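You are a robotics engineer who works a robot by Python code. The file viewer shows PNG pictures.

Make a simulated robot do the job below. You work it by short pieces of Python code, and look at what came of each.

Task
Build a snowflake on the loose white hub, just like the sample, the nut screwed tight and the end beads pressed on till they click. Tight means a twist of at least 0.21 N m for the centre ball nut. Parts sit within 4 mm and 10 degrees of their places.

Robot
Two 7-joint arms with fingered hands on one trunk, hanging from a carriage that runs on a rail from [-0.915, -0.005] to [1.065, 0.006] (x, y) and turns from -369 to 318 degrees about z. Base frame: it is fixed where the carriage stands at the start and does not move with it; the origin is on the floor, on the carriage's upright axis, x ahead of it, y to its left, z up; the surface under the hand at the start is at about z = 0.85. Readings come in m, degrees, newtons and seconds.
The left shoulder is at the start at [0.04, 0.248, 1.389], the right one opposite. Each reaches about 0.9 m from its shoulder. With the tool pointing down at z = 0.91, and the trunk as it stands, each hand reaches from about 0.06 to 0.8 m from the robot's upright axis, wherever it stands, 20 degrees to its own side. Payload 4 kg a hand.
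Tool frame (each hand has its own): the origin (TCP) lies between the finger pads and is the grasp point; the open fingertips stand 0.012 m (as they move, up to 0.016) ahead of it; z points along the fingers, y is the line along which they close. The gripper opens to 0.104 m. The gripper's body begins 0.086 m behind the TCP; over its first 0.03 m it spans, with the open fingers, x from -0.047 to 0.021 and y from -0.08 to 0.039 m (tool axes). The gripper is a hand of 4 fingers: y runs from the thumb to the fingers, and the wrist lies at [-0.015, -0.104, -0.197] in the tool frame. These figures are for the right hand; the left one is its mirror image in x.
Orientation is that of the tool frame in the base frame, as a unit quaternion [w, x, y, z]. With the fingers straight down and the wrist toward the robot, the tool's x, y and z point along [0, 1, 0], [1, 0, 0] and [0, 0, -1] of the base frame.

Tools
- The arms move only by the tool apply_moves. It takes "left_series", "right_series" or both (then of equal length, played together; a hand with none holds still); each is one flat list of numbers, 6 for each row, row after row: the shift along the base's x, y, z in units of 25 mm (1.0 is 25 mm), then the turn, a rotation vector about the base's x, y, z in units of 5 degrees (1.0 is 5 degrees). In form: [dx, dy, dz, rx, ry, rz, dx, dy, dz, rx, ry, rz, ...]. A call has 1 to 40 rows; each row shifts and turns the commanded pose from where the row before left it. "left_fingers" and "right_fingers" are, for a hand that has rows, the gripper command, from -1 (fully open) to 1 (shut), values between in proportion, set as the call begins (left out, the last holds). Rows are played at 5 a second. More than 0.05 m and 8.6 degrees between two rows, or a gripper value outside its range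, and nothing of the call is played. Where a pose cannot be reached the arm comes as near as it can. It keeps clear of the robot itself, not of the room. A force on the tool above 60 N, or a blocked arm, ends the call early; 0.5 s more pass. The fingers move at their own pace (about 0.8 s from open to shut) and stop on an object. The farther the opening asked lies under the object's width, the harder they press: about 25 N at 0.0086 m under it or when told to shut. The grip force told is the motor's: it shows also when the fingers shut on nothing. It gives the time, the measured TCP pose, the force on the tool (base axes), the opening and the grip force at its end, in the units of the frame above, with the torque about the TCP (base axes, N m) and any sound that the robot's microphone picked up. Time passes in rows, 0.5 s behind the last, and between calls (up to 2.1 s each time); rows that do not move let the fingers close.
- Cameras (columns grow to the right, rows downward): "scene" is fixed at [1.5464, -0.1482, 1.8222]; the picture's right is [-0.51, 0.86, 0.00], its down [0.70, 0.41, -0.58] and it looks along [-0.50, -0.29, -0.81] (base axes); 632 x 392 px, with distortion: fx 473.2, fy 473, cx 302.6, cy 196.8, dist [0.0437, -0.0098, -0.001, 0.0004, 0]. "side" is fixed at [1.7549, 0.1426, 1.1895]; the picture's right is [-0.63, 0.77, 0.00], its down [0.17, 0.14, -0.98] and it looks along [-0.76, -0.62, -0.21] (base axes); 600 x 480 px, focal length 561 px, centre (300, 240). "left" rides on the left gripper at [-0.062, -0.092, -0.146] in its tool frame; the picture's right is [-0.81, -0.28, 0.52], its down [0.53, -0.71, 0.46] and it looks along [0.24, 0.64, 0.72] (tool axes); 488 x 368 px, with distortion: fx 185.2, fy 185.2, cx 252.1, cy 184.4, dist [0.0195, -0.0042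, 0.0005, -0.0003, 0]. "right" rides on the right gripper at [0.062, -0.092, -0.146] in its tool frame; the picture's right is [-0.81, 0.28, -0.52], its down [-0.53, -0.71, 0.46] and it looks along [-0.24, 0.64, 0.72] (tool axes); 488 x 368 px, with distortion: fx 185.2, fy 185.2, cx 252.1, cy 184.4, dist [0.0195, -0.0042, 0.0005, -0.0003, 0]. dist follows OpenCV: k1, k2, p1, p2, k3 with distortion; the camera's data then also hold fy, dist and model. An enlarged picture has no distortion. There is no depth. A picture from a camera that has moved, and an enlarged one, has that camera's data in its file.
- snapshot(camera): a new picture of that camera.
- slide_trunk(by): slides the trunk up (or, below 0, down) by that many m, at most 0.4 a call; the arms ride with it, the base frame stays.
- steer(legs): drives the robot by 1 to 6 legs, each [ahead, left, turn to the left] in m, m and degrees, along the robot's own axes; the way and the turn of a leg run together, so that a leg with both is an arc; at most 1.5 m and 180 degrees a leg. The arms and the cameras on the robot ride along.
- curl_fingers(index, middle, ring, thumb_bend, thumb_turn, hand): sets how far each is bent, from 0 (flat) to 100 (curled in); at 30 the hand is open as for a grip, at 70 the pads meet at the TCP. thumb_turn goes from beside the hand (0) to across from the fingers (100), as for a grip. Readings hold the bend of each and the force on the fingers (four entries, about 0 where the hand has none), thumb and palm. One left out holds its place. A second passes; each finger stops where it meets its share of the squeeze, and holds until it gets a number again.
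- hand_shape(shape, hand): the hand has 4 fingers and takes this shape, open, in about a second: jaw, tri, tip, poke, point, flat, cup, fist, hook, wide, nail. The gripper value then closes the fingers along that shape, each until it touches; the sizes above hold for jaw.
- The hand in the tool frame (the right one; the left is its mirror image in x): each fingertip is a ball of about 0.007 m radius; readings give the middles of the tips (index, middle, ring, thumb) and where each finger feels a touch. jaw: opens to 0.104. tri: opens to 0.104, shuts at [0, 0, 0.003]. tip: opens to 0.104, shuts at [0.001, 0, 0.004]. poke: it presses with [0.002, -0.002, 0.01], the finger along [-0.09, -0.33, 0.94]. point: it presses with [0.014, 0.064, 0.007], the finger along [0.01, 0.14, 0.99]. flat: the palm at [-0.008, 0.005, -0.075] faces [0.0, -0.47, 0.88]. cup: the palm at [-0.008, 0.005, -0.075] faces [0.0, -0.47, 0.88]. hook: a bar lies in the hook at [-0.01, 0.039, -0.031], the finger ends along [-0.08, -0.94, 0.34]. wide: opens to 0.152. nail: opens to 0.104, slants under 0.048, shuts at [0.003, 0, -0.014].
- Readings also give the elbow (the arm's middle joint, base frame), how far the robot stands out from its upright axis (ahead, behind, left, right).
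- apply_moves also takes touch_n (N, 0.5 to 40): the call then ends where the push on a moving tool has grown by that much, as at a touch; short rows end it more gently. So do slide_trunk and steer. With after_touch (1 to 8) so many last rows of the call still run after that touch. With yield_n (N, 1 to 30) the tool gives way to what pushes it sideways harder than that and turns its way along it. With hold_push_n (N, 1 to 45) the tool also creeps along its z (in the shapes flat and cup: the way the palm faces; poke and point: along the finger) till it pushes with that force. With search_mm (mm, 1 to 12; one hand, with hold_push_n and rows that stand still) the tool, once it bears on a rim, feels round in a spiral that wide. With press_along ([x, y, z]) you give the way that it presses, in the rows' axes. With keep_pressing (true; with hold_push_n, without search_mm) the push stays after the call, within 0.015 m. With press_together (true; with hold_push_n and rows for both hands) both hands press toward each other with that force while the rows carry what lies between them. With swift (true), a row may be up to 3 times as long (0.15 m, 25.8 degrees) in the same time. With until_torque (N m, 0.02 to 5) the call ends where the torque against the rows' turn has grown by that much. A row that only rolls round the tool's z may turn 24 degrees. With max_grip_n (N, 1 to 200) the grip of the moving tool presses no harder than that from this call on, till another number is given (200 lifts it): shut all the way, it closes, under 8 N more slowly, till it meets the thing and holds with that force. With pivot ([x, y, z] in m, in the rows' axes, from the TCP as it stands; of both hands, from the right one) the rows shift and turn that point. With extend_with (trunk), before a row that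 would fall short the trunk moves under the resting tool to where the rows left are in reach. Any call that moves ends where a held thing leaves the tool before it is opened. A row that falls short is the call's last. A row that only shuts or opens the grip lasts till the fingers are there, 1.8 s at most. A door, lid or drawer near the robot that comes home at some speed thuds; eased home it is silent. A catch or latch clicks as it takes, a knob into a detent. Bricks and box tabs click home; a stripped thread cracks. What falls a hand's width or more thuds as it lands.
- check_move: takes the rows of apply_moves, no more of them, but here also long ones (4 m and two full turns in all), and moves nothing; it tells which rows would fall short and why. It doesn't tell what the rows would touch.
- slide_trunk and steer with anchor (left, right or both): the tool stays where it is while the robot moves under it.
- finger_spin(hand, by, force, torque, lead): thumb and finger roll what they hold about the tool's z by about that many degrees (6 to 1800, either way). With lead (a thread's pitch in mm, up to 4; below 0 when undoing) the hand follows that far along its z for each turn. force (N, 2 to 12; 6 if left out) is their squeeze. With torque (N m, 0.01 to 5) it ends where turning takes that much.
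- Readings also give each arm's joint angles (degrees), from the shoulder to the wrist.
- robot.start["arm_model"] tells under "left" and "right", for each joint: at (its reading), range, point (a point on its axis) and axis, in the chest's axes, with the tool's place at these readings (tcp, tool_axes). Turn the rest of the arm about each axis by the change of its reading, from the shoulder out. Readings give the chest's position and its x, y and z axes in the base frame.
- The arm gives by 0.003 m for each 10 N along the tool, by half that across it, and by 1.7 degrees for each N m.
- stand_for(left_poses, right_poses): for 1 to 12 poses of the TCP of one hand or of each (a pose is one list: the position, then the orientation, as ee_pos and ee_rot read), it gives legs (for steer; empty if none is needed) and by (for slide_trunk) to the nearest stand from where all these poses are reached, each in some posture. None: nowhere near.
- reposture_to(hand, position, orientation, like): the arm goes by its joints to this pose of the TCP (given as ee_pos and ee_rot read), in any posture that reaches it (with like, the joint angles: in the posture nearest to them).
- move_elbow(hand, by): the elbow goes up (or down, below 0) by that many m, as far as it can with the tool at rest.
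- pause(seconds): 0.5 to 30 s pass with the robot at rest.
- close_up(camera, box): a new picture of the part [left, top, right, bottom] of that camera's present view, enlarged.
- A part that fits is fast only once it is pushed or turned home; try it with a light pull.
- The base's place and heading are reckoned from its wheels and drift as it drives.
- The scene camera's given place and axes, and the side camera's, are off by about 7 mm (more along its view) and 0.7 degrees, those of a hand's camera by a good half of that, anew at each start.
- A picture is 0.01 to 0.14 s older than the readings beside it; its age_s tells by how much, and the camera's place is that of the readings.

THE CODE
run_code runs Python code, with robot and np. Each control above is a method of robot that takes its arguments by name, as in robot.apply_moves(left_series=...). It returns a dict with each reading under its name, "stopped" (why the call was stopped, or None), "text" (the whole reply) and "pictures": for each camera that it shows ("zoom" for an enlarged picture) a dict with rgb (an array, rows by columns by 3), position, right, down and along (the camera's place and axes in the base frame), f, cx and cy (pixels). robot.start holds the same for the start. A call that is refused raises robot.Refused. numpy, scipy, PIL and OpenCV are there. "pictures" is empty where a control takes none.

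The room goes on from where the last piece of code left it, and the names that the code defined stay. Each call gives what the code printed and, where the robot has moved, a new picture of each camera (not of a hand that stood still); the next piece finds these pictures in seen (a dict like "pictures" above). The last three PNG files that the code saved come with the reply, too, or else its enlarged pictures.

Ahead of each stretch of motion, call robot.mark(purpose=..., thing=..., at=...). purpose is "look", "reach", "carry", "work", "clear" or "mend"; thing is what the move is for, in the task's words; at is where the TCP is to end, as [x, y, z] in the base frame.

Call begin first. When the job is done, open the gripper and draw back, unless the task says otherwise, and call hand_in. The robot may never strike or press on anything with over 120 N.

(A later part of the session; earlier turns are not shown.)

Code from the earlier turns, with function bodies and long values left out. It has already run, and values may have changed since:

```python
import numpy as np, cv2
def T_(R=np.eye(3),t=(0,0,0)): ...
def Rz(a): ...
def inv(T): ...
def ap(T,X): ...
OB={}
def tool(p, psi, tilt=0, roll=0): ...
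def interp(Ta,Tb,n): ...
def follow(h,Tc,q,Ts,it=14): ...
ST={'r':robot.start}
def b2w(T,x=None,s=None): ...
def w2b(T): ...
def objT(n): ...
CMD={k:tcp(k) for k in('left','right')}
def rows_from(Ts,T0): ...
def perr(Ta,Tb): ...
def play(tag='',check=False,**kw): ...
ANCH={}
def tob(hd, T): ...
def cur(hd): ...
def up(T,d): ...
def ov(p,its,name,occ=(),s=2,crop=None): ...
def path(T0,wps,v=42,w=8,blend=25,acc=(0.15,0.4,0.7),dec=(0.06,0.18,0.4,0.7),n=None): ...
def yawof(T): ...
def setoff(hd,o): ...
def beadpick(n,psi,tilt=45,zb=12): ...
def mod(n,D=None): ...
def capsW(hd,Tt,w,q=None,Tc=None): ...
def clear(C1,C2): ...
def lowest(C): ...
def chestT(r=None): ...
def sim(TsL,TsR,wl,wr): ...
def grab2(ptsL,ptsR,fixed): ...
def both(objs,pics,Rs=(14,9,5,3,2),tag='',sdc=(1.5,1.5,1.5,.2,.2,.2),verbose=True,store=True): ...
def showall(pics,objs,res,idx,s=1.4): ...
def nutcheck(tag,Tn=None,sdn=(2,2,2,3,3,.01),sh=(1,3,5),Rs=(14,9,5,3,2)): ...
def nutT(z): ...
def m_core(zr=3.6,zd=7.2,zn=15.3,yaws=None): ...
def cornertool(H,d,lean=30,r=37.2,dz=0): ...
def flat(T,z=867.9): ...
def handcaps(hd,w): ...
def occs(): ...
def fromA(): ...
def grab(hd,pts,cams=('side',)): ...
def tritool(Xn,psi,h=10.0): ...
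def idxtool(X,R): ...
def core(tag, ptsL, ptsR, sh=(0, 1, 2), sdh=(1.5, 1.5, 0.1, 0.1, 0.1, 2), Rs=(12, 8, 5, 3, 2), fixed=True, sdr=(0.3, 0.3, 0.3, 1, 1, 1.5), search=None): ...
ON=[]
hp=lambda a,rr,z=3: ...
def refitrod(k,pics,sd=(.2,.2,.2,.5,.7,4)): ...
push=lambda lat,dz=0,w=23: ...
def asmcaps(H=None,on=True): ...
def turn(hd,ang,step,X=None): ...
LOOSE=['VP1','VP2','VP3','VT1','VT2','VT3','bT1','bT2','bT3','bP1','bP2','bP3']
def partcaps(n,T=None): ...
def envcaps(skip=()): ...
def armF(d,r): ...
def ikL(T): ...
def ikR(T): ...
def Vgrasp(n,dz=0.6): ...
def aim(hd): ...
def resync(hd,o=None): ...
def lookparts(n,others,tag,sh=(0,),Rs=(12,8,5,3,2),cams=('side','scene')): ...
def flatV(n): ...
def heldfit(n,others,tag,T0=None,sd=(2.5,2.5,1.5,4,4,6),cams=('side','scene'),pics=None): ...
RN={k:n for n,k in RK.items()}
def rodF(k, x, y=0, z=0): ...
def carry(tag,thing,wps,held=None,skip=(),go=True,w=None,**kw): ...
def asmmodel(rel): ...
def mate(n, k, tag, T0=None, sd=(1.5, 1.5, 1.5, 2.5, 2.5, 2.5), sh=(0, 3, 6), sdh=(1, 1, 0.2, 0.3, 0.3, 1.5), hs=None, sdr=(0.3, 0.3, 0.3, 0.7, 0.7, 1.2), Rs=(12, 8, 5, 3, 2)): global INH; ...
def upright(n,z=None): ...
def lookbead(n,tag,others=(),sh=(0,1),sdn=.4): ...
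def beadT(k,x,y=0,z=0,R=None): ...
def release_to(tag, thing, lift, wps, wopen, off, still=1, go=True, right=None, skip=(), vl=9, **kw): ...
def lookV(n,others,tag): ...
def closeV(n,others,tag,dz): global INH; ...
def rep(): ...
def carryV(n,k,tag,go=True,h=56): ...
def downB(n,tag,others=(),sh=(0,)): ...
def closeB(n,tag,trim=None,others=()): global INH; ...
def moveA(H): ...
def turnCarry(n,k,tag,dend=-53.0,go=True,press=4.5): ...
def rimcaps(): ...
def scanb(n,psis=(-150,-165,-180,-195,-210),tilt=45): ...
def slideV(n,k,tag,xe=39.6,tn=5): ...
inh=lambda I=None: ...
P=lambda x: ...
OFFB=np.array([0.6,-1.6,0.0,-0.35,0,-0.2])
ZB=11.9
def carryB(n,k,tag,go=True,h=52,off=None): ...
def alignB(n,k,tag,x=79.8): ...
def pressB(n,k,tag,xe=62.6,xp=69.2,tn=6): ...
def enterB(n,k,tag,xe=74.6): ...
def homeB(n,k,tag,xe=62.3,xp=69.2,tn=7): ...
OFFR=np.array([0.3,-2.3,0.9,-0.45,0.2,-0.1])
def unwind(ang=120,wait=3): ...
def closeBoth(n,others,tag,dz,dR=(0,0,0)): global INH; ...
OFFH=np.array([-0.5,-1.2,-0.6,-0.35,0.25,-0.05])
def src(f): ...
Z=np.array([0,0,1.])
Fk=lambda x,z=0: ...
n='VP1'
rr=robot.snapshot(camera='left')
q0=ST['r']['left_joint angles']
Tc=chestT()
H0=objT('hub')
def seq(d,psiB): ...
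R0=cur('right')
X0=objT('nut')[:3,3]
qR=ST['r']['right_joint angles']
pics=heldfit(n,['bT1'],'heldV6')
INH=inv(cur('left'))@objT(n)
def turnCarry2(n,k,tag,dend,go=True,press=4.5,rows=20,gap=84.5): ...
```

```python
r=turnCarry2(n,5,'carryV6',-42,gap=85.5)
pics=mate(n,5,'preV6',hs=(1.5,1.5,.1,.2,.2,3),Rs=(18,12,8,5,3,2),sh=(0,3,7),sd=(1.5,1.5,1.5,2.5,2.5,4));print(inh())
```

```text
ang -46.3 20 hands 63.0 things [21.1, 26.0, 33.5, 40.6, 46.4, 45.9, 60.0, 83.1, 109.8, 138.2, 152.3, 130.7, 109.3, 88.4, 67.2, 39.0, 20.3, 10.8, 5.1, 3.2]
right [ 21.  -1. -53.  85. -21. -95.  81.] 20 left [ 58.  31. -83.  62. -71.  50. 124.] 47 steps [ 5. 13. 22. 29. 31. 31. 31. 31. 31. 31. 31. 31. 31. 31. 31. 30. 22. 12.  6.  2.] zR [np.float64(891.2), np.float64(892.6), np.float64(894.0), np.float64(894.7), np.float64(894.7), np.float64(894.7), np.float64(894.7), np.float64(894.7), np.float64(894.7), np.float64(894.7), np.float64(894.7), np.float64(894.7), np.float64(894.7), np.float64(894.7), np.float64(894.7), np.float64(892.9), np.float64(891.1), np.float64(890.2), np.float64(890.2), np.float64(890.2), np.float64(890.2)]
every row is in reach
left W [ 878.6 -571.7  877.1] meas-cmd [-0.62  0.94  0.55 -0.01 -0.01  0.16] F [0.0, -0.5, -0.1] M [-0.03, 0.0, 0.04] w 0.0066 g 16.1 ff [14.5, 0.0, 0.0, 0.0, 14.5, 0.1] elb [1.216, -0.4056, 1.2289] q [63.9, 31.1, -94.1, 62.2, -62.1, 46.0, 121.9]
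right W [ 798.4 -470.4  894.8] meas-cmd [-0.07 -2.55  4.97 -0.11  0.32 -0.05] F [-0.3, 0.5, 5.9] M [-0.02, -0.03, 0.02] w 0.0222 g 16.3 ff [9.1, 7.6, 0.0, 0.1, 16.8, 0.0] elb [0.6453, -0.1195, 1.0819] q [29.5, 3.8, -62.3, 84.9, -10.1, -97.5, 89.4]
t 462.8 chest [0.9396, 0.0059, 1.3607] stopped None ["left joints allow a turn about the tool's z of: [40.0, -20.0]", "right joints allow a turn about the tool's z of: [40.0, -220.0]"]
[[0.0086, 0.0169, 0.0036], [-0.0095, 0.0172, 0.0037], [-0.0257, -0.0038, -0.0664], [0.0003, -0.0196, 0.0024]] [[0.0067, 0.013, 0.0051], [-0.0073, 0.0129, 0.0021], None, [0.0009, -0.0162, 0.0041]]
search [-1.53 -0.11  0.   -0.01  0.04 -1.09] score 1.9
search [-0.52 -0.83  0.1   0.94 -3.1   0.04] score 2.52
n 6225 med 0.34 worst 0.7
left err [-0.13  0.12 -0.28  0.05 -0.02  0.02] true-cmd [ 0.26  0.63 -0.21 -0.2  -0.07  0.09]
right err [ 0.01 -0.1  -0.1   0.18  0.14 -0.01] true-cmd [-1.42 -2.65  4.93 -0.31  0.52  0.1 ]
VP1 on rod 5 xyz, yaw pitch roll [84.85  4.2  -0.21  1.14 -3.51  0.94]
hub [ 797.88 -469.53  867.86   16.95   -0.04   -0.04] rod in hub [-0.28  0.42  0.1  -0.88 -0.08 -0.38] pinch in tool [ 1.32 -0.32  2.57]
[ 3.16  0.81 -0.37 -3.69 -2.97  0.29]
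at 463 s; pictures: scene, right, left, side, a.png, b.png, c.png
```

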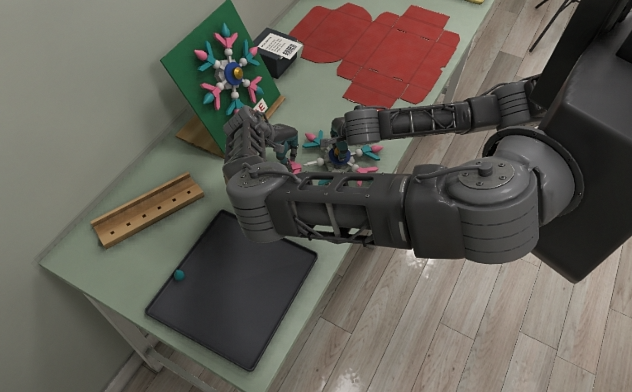

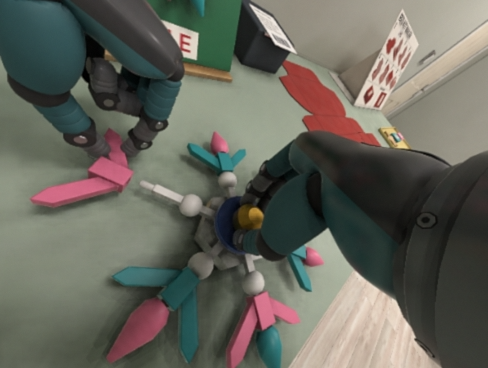

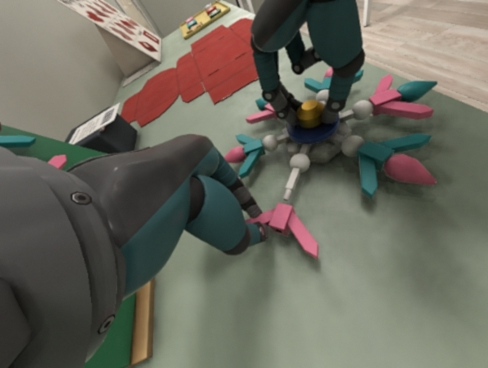

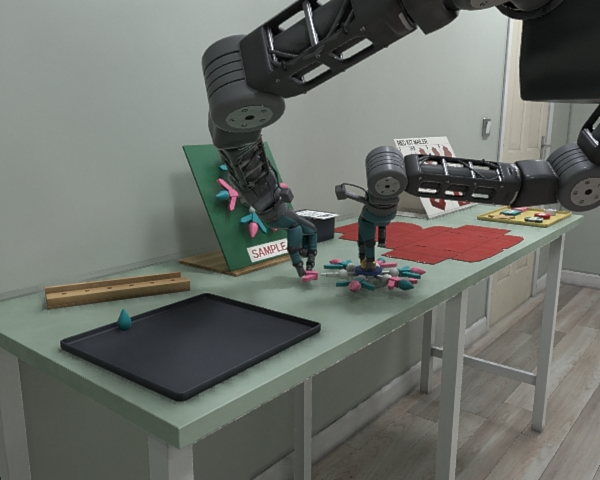

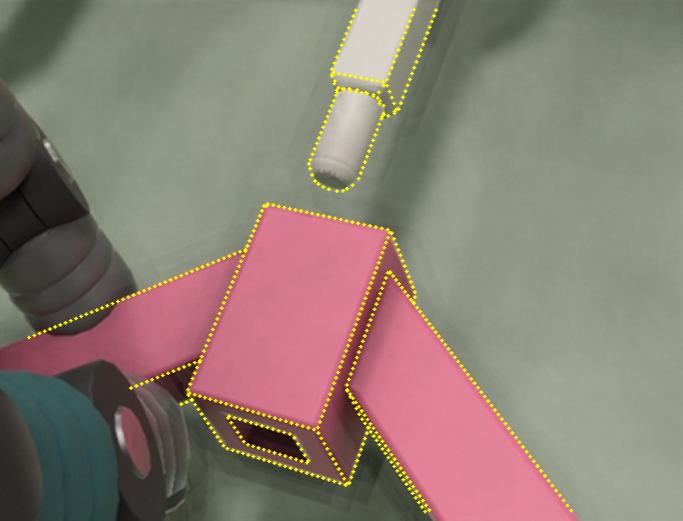

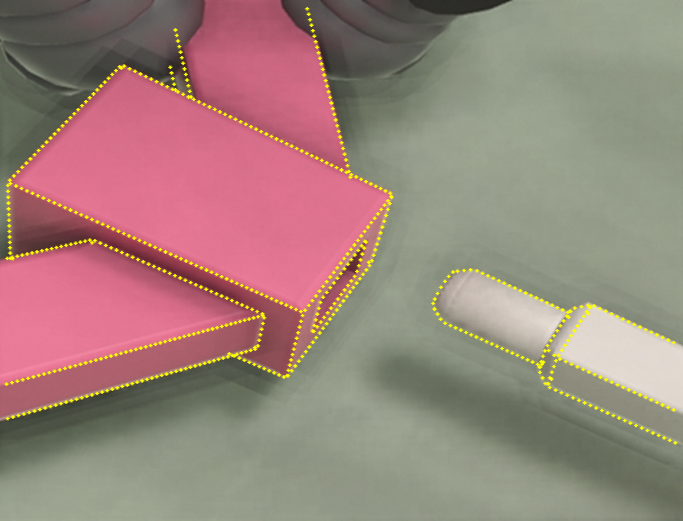

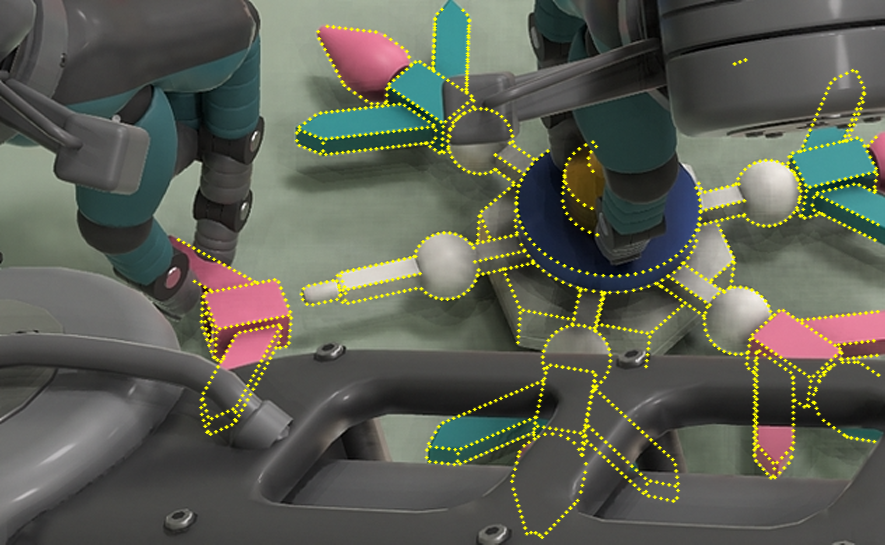

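```python
Te=tob('left',rodF(5,39.6)@inv(INH));Tc=chestT()
o=follow('left',Tc,ST['r']['left_joint angles'],interp(CMD['left'],Te,6))
c=clear(capsW('left',b2w(Te),11,o[-1][0],Tc),capsW('right',cur('right'),29,ST['r']['right_joint angles'],Tc));c2=clear(capsW('left',b2w(Te),11),asmcaps())
t=robot.check_move(left_series=rows_from(interp(CMD['left'],Te,3),CMD['left']))['text'].split('\n')[0];print(c,c2,t)
if c[0]>6 and 'every row is in reach' in t:
    r=slideV(n,5,'slideV6')
    pics=mate(n,5,'onV6',sh=(0,3,7),sd=(1.5,1.5,1.5,2.5,2.5,4))
```

```text
(np.float64(32.3), 18, 18) (np.float64(2.1), 3, 10) every row is in reach
left W [ 844.1 -543.3  875.3] meas-cmd [ 0.8   1.09 -0.38 -0.02 -0.09  0.25] F [0.6, -0.8, -0.2] M [0.02, 0.0, -0.03] w 0.0066 g 16.0 ff [14.2, 0.0, 0.0, 0.0, 14.9, 0.0] elb [1.2062, -0.4025, 1.2221] q [62.3, 29.1, -93.4, 63.9, -61.1, 44.1, 122.4]
t 466.1 chest [0.9396, 0.0058, 1.3607] stopped None ["left joints allow a turn about the tool's z of: [40.0, -20.0]"]
right W [ 798.1 -470.5  894.8] meas-cmd [-0.37 -2.65  4.97 -0.21  0.37 -0.05] F [-0.4, 0.5, 5.6] M [-0.06, -0.06, 0.02] w 0.0218 g 16.1 ff [9.4, 8.4, 0.0, 0.0, 17.3, 0.1] elb [0.6453, -0.1195, 1.0819] q [29.5, 3.8, -62.3, 84.9, -10.1, -97.5, 89.5]
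t 466.1 chest [0.9396, 0.0058, 1.3607] stopped None ["left joints allow a turn about the tool's z of: [40.0, -20.0]"]
search [-0.23  0.21 -0.09  0.41 -0.32 -0.15] score 2.58
n 6354 med 0.35 worst 0.68
left err [ 0.01  0.02 -0.05  0.05  0.01 -0.01] true-cmd [ 0.93  0.66 -0.5  -0.16 -0.12  0.29]
right err [ 0.02  0.01  0.01  0.02 -0.02  0.01] true-cmd [-1.6  -2.76  5.01 -0.29  0.54  0.05]
VP1 on rod 5 xyz, yaw pitch roll [40.2   0.23 -0.13 -0.52  0.04  0.23]
hub [ 797.46 -469.49  867.85   17.63   -0.08   -0.05] rod in hub [-0.31  0.42  0.12 -0.98 -0.   -0.16] pinch in tool [ 1.07 -0.28  2.7 ]
at 466 s; pictures: scene, left, side, a.png, b.png, c.png
```

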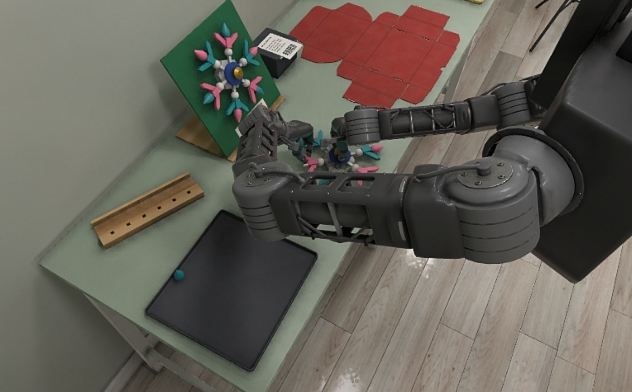

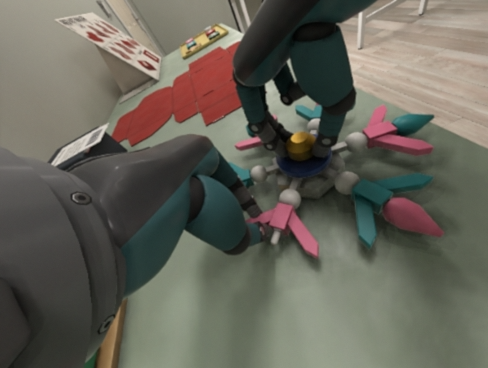

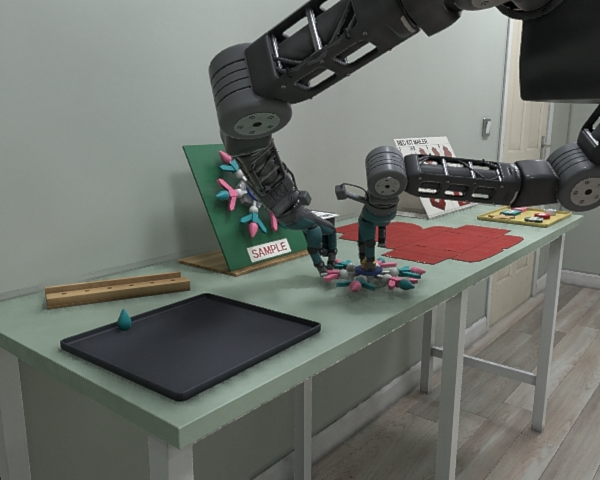

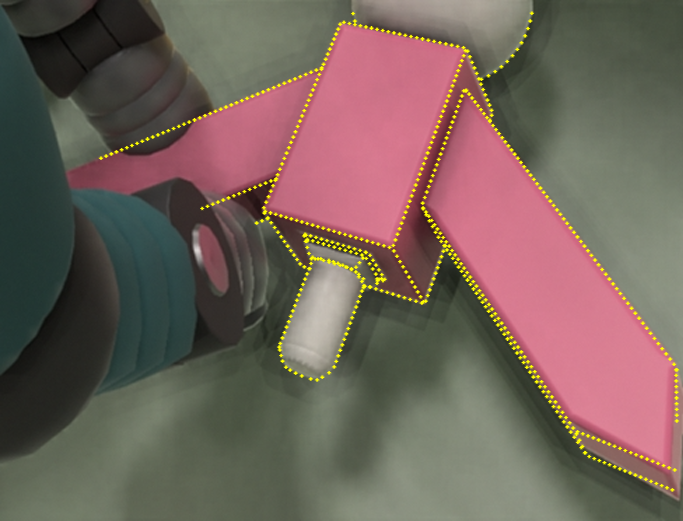

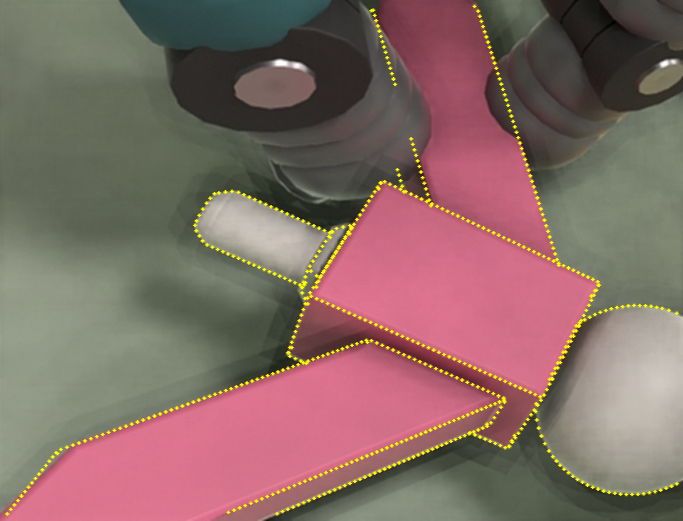

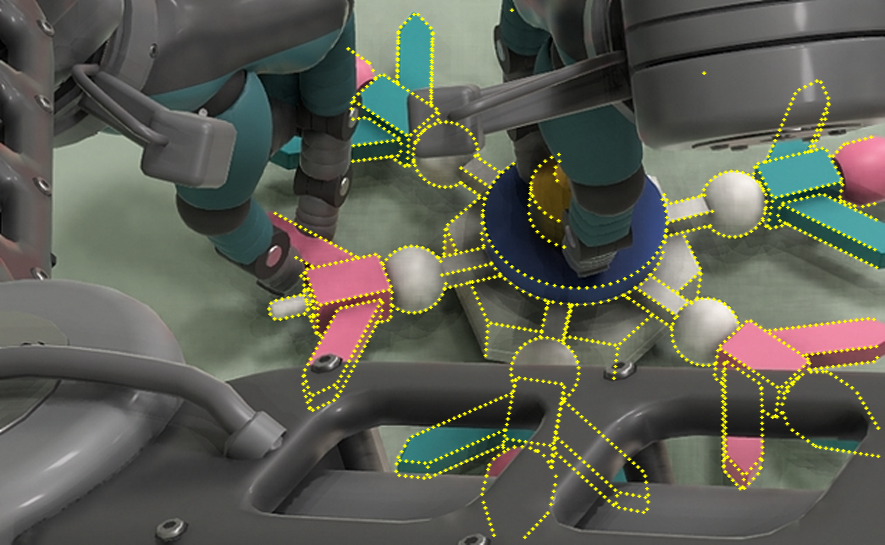

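```python
ON.append('VP1');b='bT1';u=w2b(objT(RN[5]))[:3,0];q0=ST['r']['left_joint angles'];Tc=chestT()
for psi in(-150,-165,-175,-185,-195,-205,-215):
    G=beadpick(b,psi,45,ZB);C0=CMD['left']
    T1=path(C0,[up(C0,14),T_(t=u*14+Z*46)@C0,w2b(up(G,64)),w2b(G)],v=14,w=3,blend=22)
    Fk=lambda x,z=0:tool(rodF(5,x+12,0,z)[:3,3],yawof(rodF(5,0))-90,-45)
    T2=path(T1[-1],[w2b(up(G,62)),w2b(Fk(114,36)),w2b(Fk(84)),w2b(Fk(62))],v=14,w=3,blend=25)
    o=follow('left',Tc,q0,T1+T2);Q=np.array([p[0] for p in o]);n1=len(T1)
    t=robot.check_move(left_series=rows_from((T1+T2)[3::4]+[T2[-1]],C0))['text'].split('\n')[0]
    print(psi,'travel',np.abs(np.diff(Q,axis=0)).sum(0).round().astype(int),'min|q6|',np.abs(Q[:n1,5]).min().round(),np.abs(Q[n1:,5]).min().round(),'marg',int(min(p[2] for p in o)),'pick',Q[n1-1].round().astype(int),'end',Q[-1].round().astype(int),'rim',clear(capsW('left',G,31),rimcaps())[0],t[:60])
```

```text
-150 travel [120  98 160 105 120  86 159] min|q6| 36.0 37.0 marg 10 pick [ -14   19   22   95 -132   36   90] end [  16   16  -16   71 -107   62  162] rim -0.8 every row is in reach
-165 travel [244 117 252  99 248 110 191] min|q6| 1.0 0.0 marg 2 pick [  24   79  -72   89 -104  -13  121] end [  63   39 -109   71   -7   24  127] rim 3.7 every row is in reach
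-175 travel [165 123 149  95 256  75 272] min|q6| 11.0 11.0 marg 36 pick [ -3  74 -37  84  -1  16   5] end [  63   39 -109   71   -7   24  127] rim 7.1 every row is in reach
-185 travel [127 119 115  92 199  56 259] min|q6| 22.0 22.0 marg 37 pick [  6  74 -46  77  -8  28   7] end [  63   39 -109   71   -7   24  127] rim 5.3 every row is in reach
-195 travel [115 113 111  91 156  48 254] min|q6| 32.0 24.0 marg 37 pick [ 11  71 -47  70 -18  41   9] end [  63   39 -109   71   -7   24  127] rim 2.0 every row is in reach
-205 travel [103 106 109  91 125  55 256] min|q6| 41.0 24.0 marg 37 pick [ 17  67 -48  61 -27  54   9] end [  63   39 -109   71   -7   24  127] rim -0.7 every row is in reach
-215 travel [ 87  99 103  95 100  70 263] min|q6| 45.0 24.0 marg 37 pick [ 25  63 -52  51 -33  68   5] end [  63   39 -109   71   -7   24  127] rim -2.7 every row is in reach
at 466 s; pictures: scene, side
```

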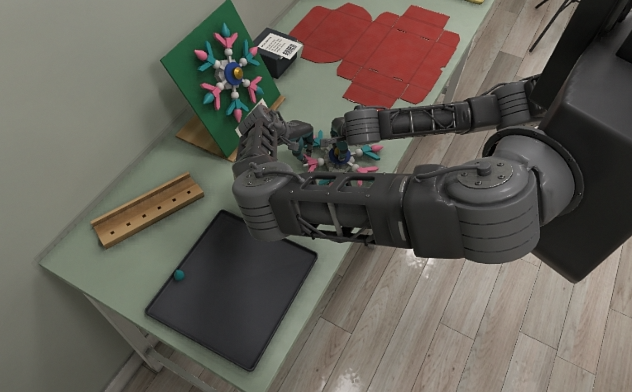

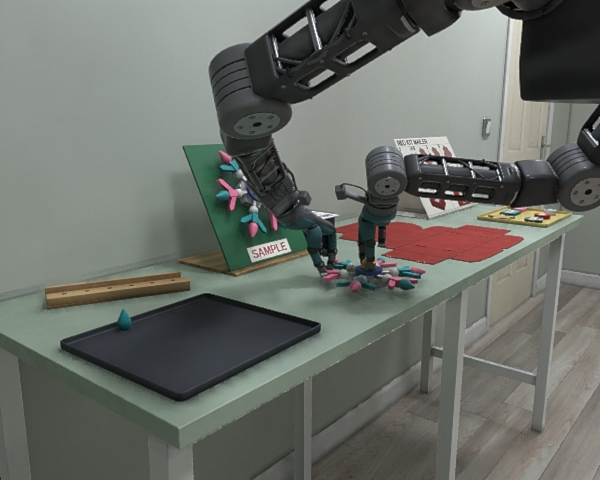

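```python
PSI=-182;G=beadpick(b,PSI,45,ZB)
r=release_to('toB6','teal bead',[Z*14,u*14+Z*46],[up(G,64),up(G,34)],16,OFFB+[0.3,0.4,0.5,0,0,0])
if not isinstance(r,list): pics=lookbead(b,'overB6',others=[],sh=(0,1,2),sdn=.5)
```

```text
20 rows; to right hand 31.5 margin 44 to things [0.9, 1.1, 2.6, 7.2, 17.1, 32.7, 47.0, 72.8, 99.8, 131.3, 166.5, 145.4, 108.4, 74.1, 43.7, 33.2, 25.1, 15.7, 11.0, 9.4]
low [864, 866, 870, 878, 891, 908, 911, 912, 913, 914, 915, 916, 918, 919, 920, 921, 910, 899, 893, 891]
every row is in reach
left W [1276.  -615.9  900.5] meas-cmd [-0.4   0.26 -1.3  -0.05  0.13  0.03] F [0.5, 0.1, 0.7] M [0.01, 0.01, -0.01] w 0.0164 g 0.0 ff [0.1, 0.0, 0.0, 0.0, 0.1, 0.1] elb [1.4543, -0.2452, 1.296] q [21.1, 82.2, -65.0, 85.6, 8.9, 23.1, -0.7]
t 471.0 chest [0.9395, 0.0059, 1.3607] stopped None ["left joints allow a turn about the tool's z of: [190.0, -360.0]"]
n 193 med 0.35 worst 0.36
left err [-0.1   1.21 -1.89  0.13 -0.   -0.03] true-cmd [ 0.8   0.01 -1.39 -0.22 -0.   -0.23]
bT1 moved [0.14 0.07 0.  ]
tips from the bead base (lean way, pinch way, up) [[-1.5, -15.3, 43.2], [-1.1, 14.8, 44.4]]
at 471 s; pictures: scene, left, side, a.png, b.png, c.png
```

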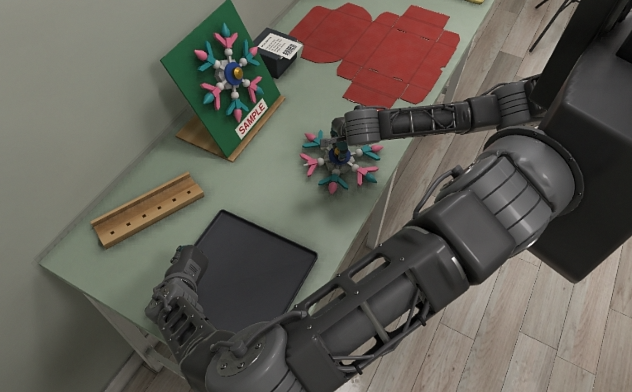

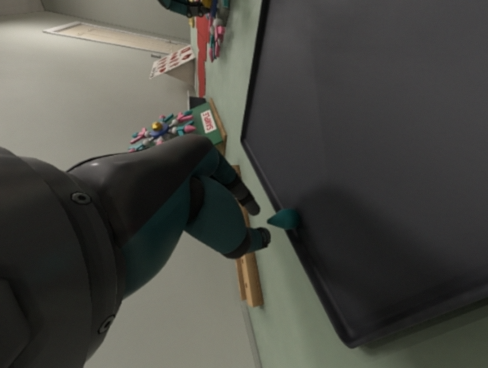

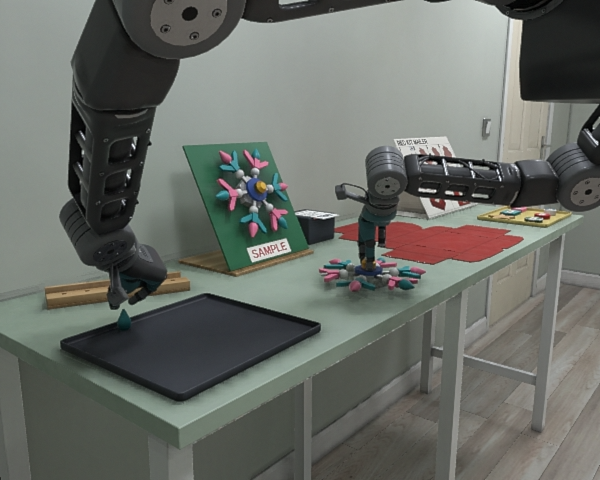

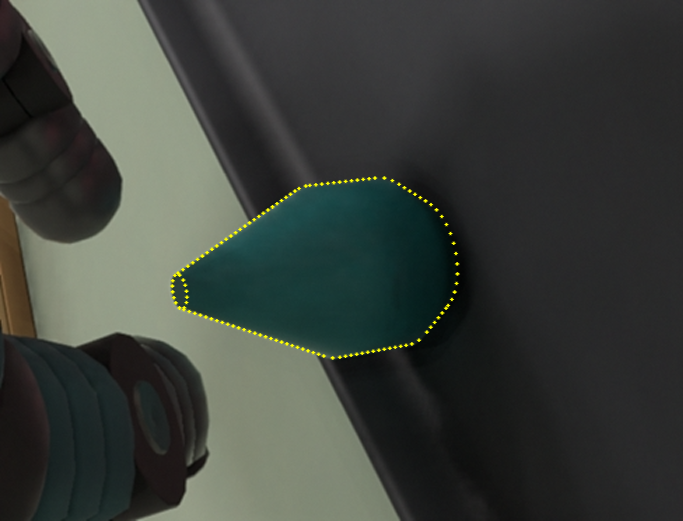

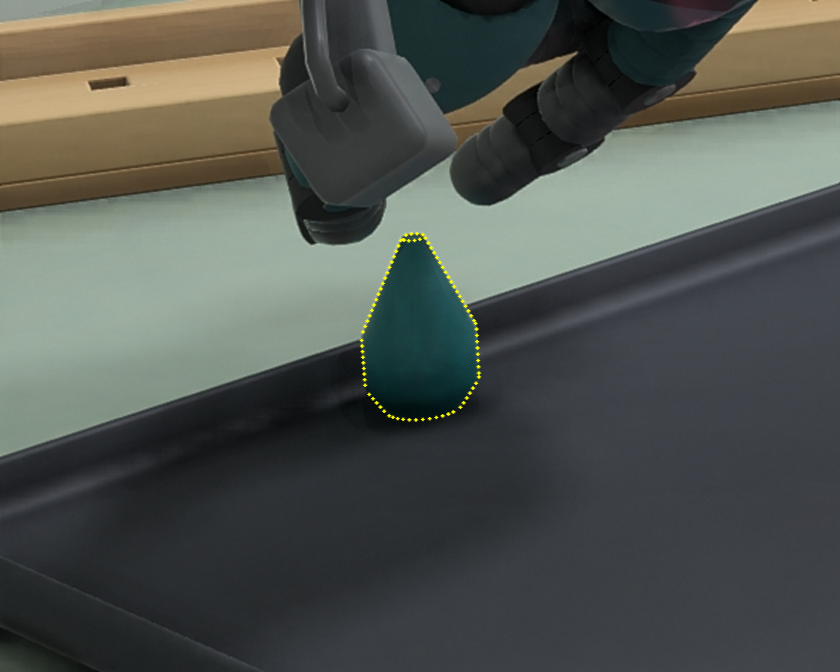

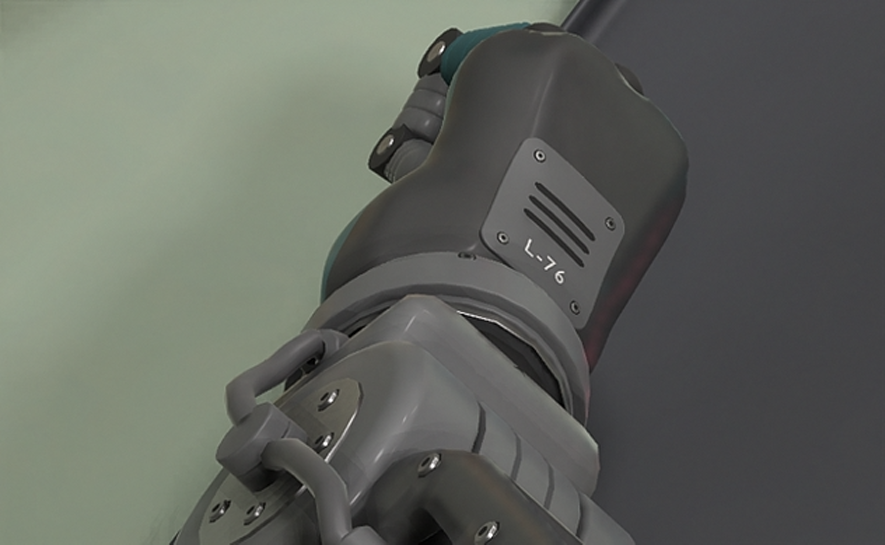

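```python
setoff('left',perr(cur('left'),b2w(CMD['left']))+[0,0,0.4,0,0,0])
G=beadpick(b,PSI,45,ZB);T1=path(CMD['left'],[tob('left',G)],v=11)
T2=path(T1[-1],[w2b(up(G,62)),w2b(Fk(114,36)),w2b(Fk(84)),w2b(Fk(62))],v=42,w=8,blend=25)
t=robot.check_move(left_series=rows_from(T1+T2,CMD['left']))['text'];print(len(T1),len(T2),t)
if 'every row is in reach' in t: pics=downB(b,'downB6',[],sh=(0,1))
```

```text
8 20 every row is in reach
left fingertips at the last pose, as now bent (base frame): [[0.857, -0.538, 0.87], [0.902, -0.554, 0.899], [0.916, -0.564, 0.894], [0.88, -0.516, 0.87]]
left W [1275.4 -616.5  870.4] meas-cmd [-1.24  0.82  1.04  0.08  0.13 -0.  ] F [-0.8, 0.0, -0.1] M [0.0, 0.01, -0.01] w 0.0297 g 0.1 ff [0.1, 0.1, 0.0, 0.0, 0.1, 0.1] elb [1.4404, -0.2524, 1.2755] q [20.0, 77.5, -64.9, 80.1, 8.9, 24.5, -2.9]
t 472.9 chest [0.9396, 0.0059, 1.3607] stopped None ["left joints allow a turn about the tool's z of: [190.0, -360.0]"]
[[-0.0001, 0.0237, 0.004], [0.0088, -0.0043, -0.0479], [0.0251, -0.0067, -0.056], [0.0003, -0.0225, 0.0024]] None
n 109 med 0.28 worst 0.25
left err [-0.32 -0.63  1.15 -0.06  0.03  0.  ] true-cmd [ 0.48 -0.62  0.16 -0.28  0.02 -0.23]
bT1 moved [0.02 0.   0.  ]
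tips from the bead base (lean way, pinch way, up) [[1.1, -24.3, 12.5], [0.2, 21.9, 13.9]]
at 473 s; pictures: scene, left, side, a.png, b.png
```

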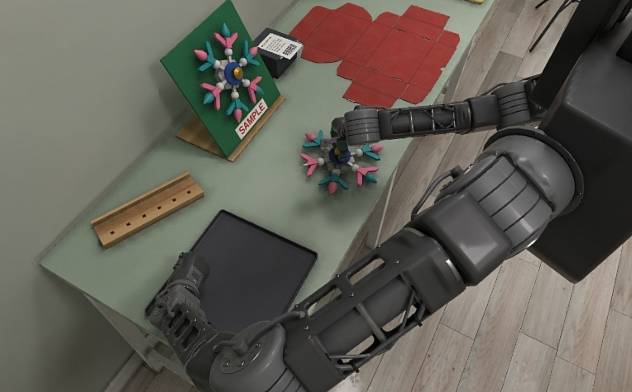

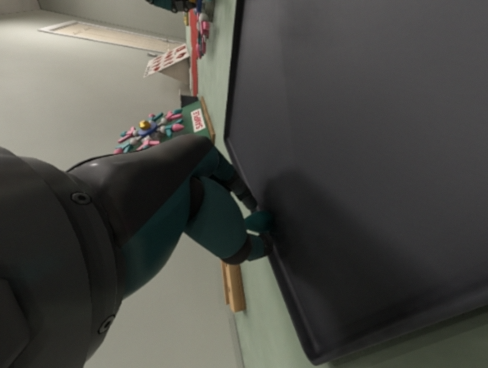

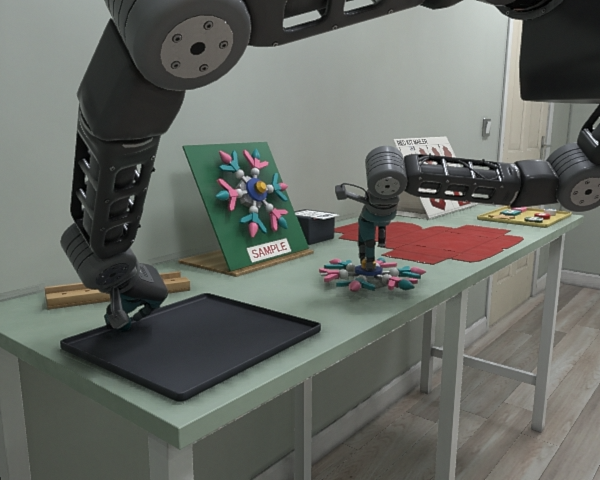

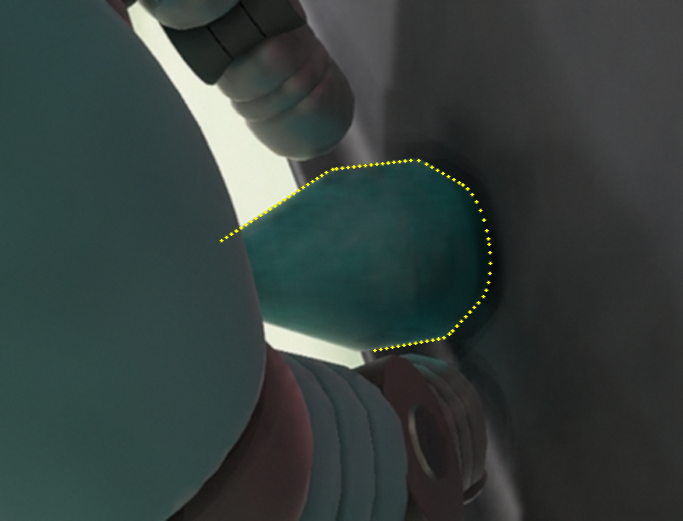

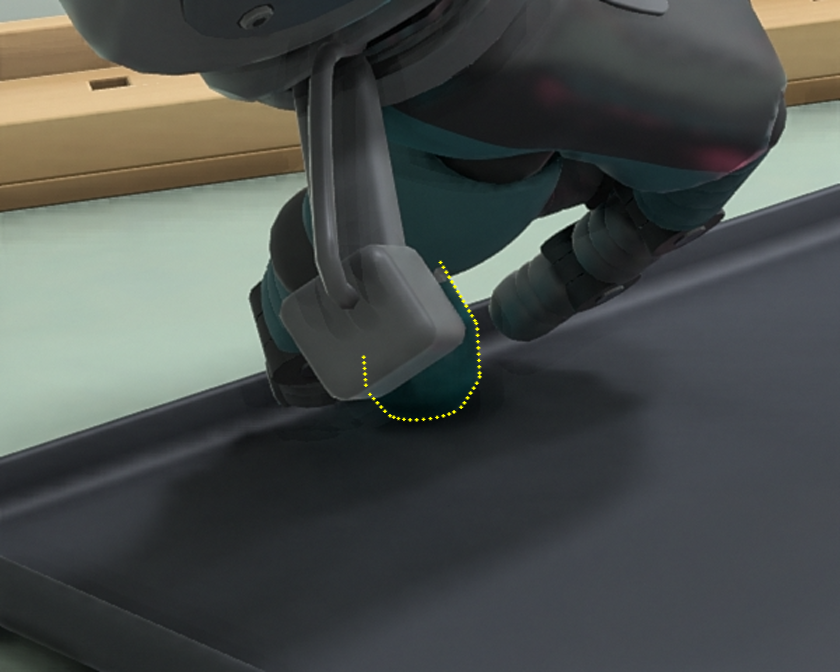

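```python
pics=closeB(b,'closeB6',[-0.6,0.7,-1.4],[])
core('coreB6',[],[hp(300,70),hp(0,0)],sh=None,search=(1,1,.1,.1,.1,2),Rs=(14,9,5,3,2));rep()
```

```text
left W [1276.5 -616.1  867.6] meas-cmd [-0.86  0.65 -0.36  0.08  0.13 -0.  ] F [-0.2, -0.6, 0.5] M [-0.02, 0.03, 0.03] w 0.0297 g 0.1 ff [0.1, 0.0, 0.0, 0.1, 0.0, 0.0] elb [1.4439, -0.2536, 1.2708] q [19.8, 77.4, -64.8, 79.9, 9.0, 24.7, -3.2]
t 473.5 chest [0.9396, 0.0059, 1.3607] stopped None ["left joints allow a turn about the tool's z of: [190.0, -360.0]"]
left W [1276.3 -616.1  867.6] meas-cmd [-1.06  0.65 -0.36  0.08  0.13 -0.  ] F [-0.3, 0.7, -0.1] M [0.0, 0.01, 0.02] w 0.0156 g 16.3 ff [14.6, 0.0, 0.1, 0.1, 14.3, 0.1] elb [1.4439, -0.2536, 1.2708] q [19.8, 77.4, -64.8, 79.9, 9.0, 24.7, -3.2]
t 475.2 chest [0.9396, 0.0059, 1.3607] stopped None ["left joints allow a turn about the tool's z of: [190.0, -360.0]"]
[[-0.001, 0.0142, 0.0044], [0.0083, -0.0027, -0.0549], [0.0245, -0.0063, -0.0623], [0.0002, -0.0143, 0.0016]] [[-0.0006, 0.0108, 0.0043], None, None, [0.0011, -0.0117, 0.0023]]
search [-0.54  0.44  0.58 -3.85  1.32 -0.  ] score 1.51
n 82 med 0.27 worst 0.22
left err [ 0.04 -0.15  0.07 -0.    0.01  0.01] true-cmd [ 0.52 -0.78  0.22 -0.28  0.03 -0.22]
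bT1 [1276.95 -620.09  854.92    0.      0.63   -4.18] moved [-0.71 -0.46  0.83 -4.18  0.63  0.02]
pinch point in tool [0.35 0.72 2.12] axis [ 0.654 -0.008 -0.756]
search [ 0.03  0.01 -0.01 -0.01  0.   -0.43] score 2.35
n 4592 med 0.36 worst 0.42
right err [ 0.   -0.04  0.19  0.07 -0.1  -0.01] true-cmd [-1.59 -2.8   5.2  -0.21  0.45  0.04]
hub [ 797.44 -469.48  867.78   17.15   -0.08   -0.06] nut [ 0.17  0.03 15.15] tips {0: [1.0, 0.5], 1: [-0.8, 0.6], 2: [-0.6, 0.5], 3: [-0.5, 0.6], 4: [0.6, 0.2], 5: [-0.9, 0.3]}
  VT3 arm 0 r,side,up [63.   0.5 -0.5] yaw,up [1.9 0.8] roll 0.3
  bP3 arm 0 r,side,up [89.2  0.9  0.2] yaw,up [0.4 0.4] tip [123.2   1.1   0.5]
  VP2 arm 1 r,side,up [63.6  0.2 -0.2] yaw,up [0.  0.4] roll 0.4
  bT2 arm 1 r,side,up [89.2 -0.1  0.2] yaw,up [0.1 0.5] tip [123.2  -0.1   0.5]
  VT2 arm 2 r,side,up [63.4 -0.3 -0. ] yaw,up [ 0.4 -0. ] roll 0.0
  bP1 arm 2 r,side,up [89.3 -0.7  0.3] yaw,up [0.3 0.7] tip [123.3  -0.5   0.7]
  VP3 arm 3 r,side,up [63.1  0.1 -0.2] yaw,up [-0.1  0.8] roll -0.1
  bT3 arm 3 r,side,up [88.9 -0.1  0.2] yaw,up [-0.1  0.2] tip [122.9  -0.1   0.3]
  VT1 arm 4 r,side,up [63.4  0.1 -0.2] yaw,up [1.2 0.1] roll -0.2
  bP2 arm 4 r,side,up [89.2  0.1  0.4] yaw,up [ 0.5 -0.4] tip [123.2   0.4   0.1]
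  VP1 arm 5 r,side,up [62.9 -0.1 -0.1] yaw,up [-1.6 -0.3] roll -0.4
at 475 s; pictures: scene, left, side, a.png, b.png
```

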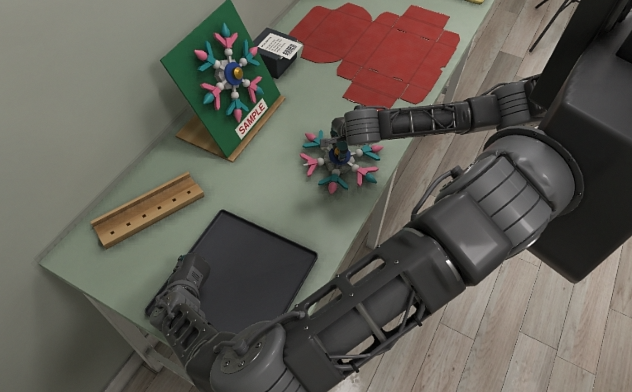

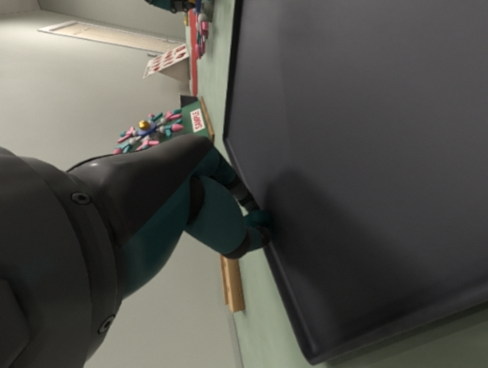

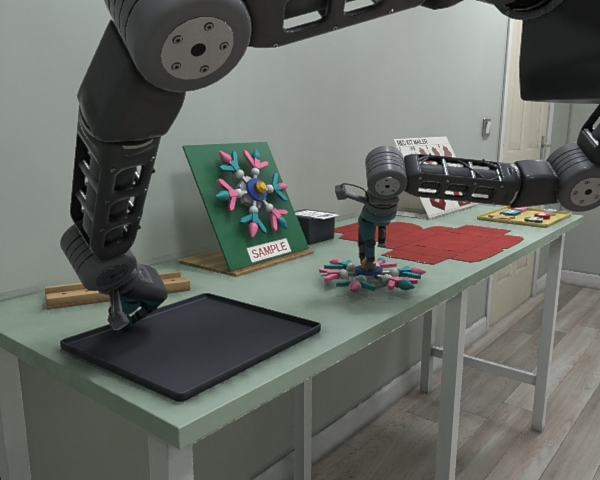

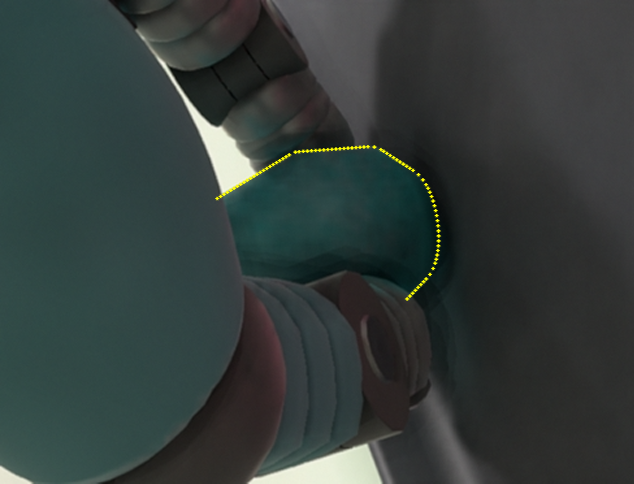

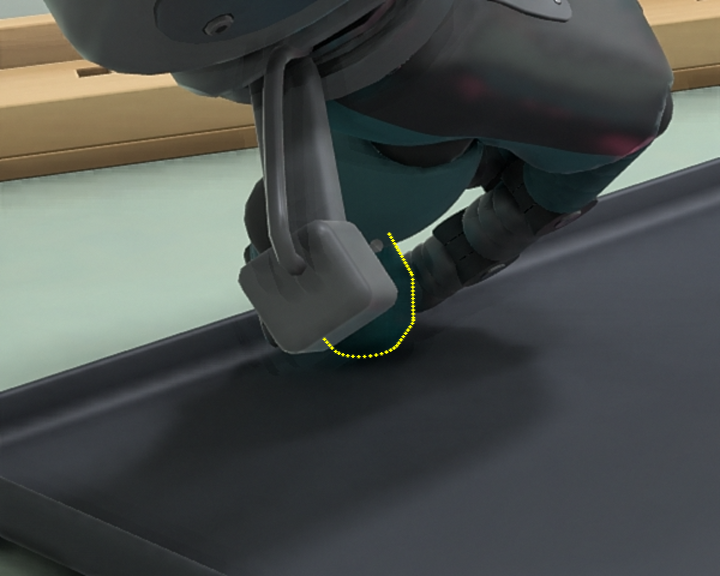

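```python
cb=ap(objT(b),(0,0,12));INH=inv(cur('left'))@T_(t=cb-[0,0,12]);print(INH[:3,2].round(3))
r=carryB(b,5,'carryB6',h=58,off=np.array([-0.3,0.6,0.0,-0.1,-0.1,0]))
if not isinstance(r,list): pics=mate(b,5,'preB6',sd=(1.5,1.5,1.5,3,3,.01),sh=(0,3,7))
```

```text
[ 0.708  0.001 -0.706]
19 rows; to right hand 71.1 margin 32 to things [347.0, 349.8, 351.7, 327.2, 301.9, 276.4, 251.2, 225.0, 199.5, 174.7, 148.6, 123.9, 98.5, 76.1, 52.9, 27.0, 14.5, 7.4, 4.9]
z [874, 890, 919, 924, 923, 921, 920, 919, 918, 916, 915, 914, 912, 911, 909, 889, 875, 873, 873]
every row is in reach
left W [ 885.9 -552.5  875.2] meas-cmd [ 0.19 -0.12  1.53 -0.12 -0.02  0.02] F [-0.6, 0.7, 0.3] M [0.03, 0.0, 0.01] w 0.0149 g 15.9 ff [12.8, 0.0, 0.0, 0.0, 12.8, 0.0] elb [1.2752, -0.3751, 1.21] q [56.8, 41.3, -96.1, 69.1, -26.1, 28.3, 138.8]
t 479.3 chest [0.9397, 0.0058, 1.357] stopped None ["left joints allow a turn about the tool's z of: [40.0, -30.0]"]
[[-0.0011, 0.0135, 0.0032], [0.0088, -0.0029, -0.0592], [0.0248, -0.0038, -0.0663], [-0.0016, -0.0139, 0.002]] [[-0.0013, 0.0116, 0.0035], None, None, [-0.0016, -0.009, 0.002]]
search [-0.58  1.1   0.21  0.23 -0.34  0.  ] score 2.66
n 6913 med 0.37 worst 1.0
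left err [ 0.23 -0.05  0.25 -0.05 -0.    0.01] true-cmd [ 0.42  0.55  0.94 -0.12 -0.1   0.07]
right err [-0.04 -0.01 -0.07 -0.03 -0.05 -0.  ] true-cmd [-1.61 -2.8   4.93 -0.23  0.32  0.05]
bT1 on rod 5 xyz [85.32 -1.72  2.21] yaw,up [-1.63  0.26]
hub [ 797.47 -469.1   867.79   17.89   -0.11   -0.06] rod in hub [-0.29  0.44  0.18 -1.14  0.27 -0.21] pinch in tool [-0.11  1.71  1.64]
at 479 s; pictures: scene, left, side, a.png, b.png, c.png
```

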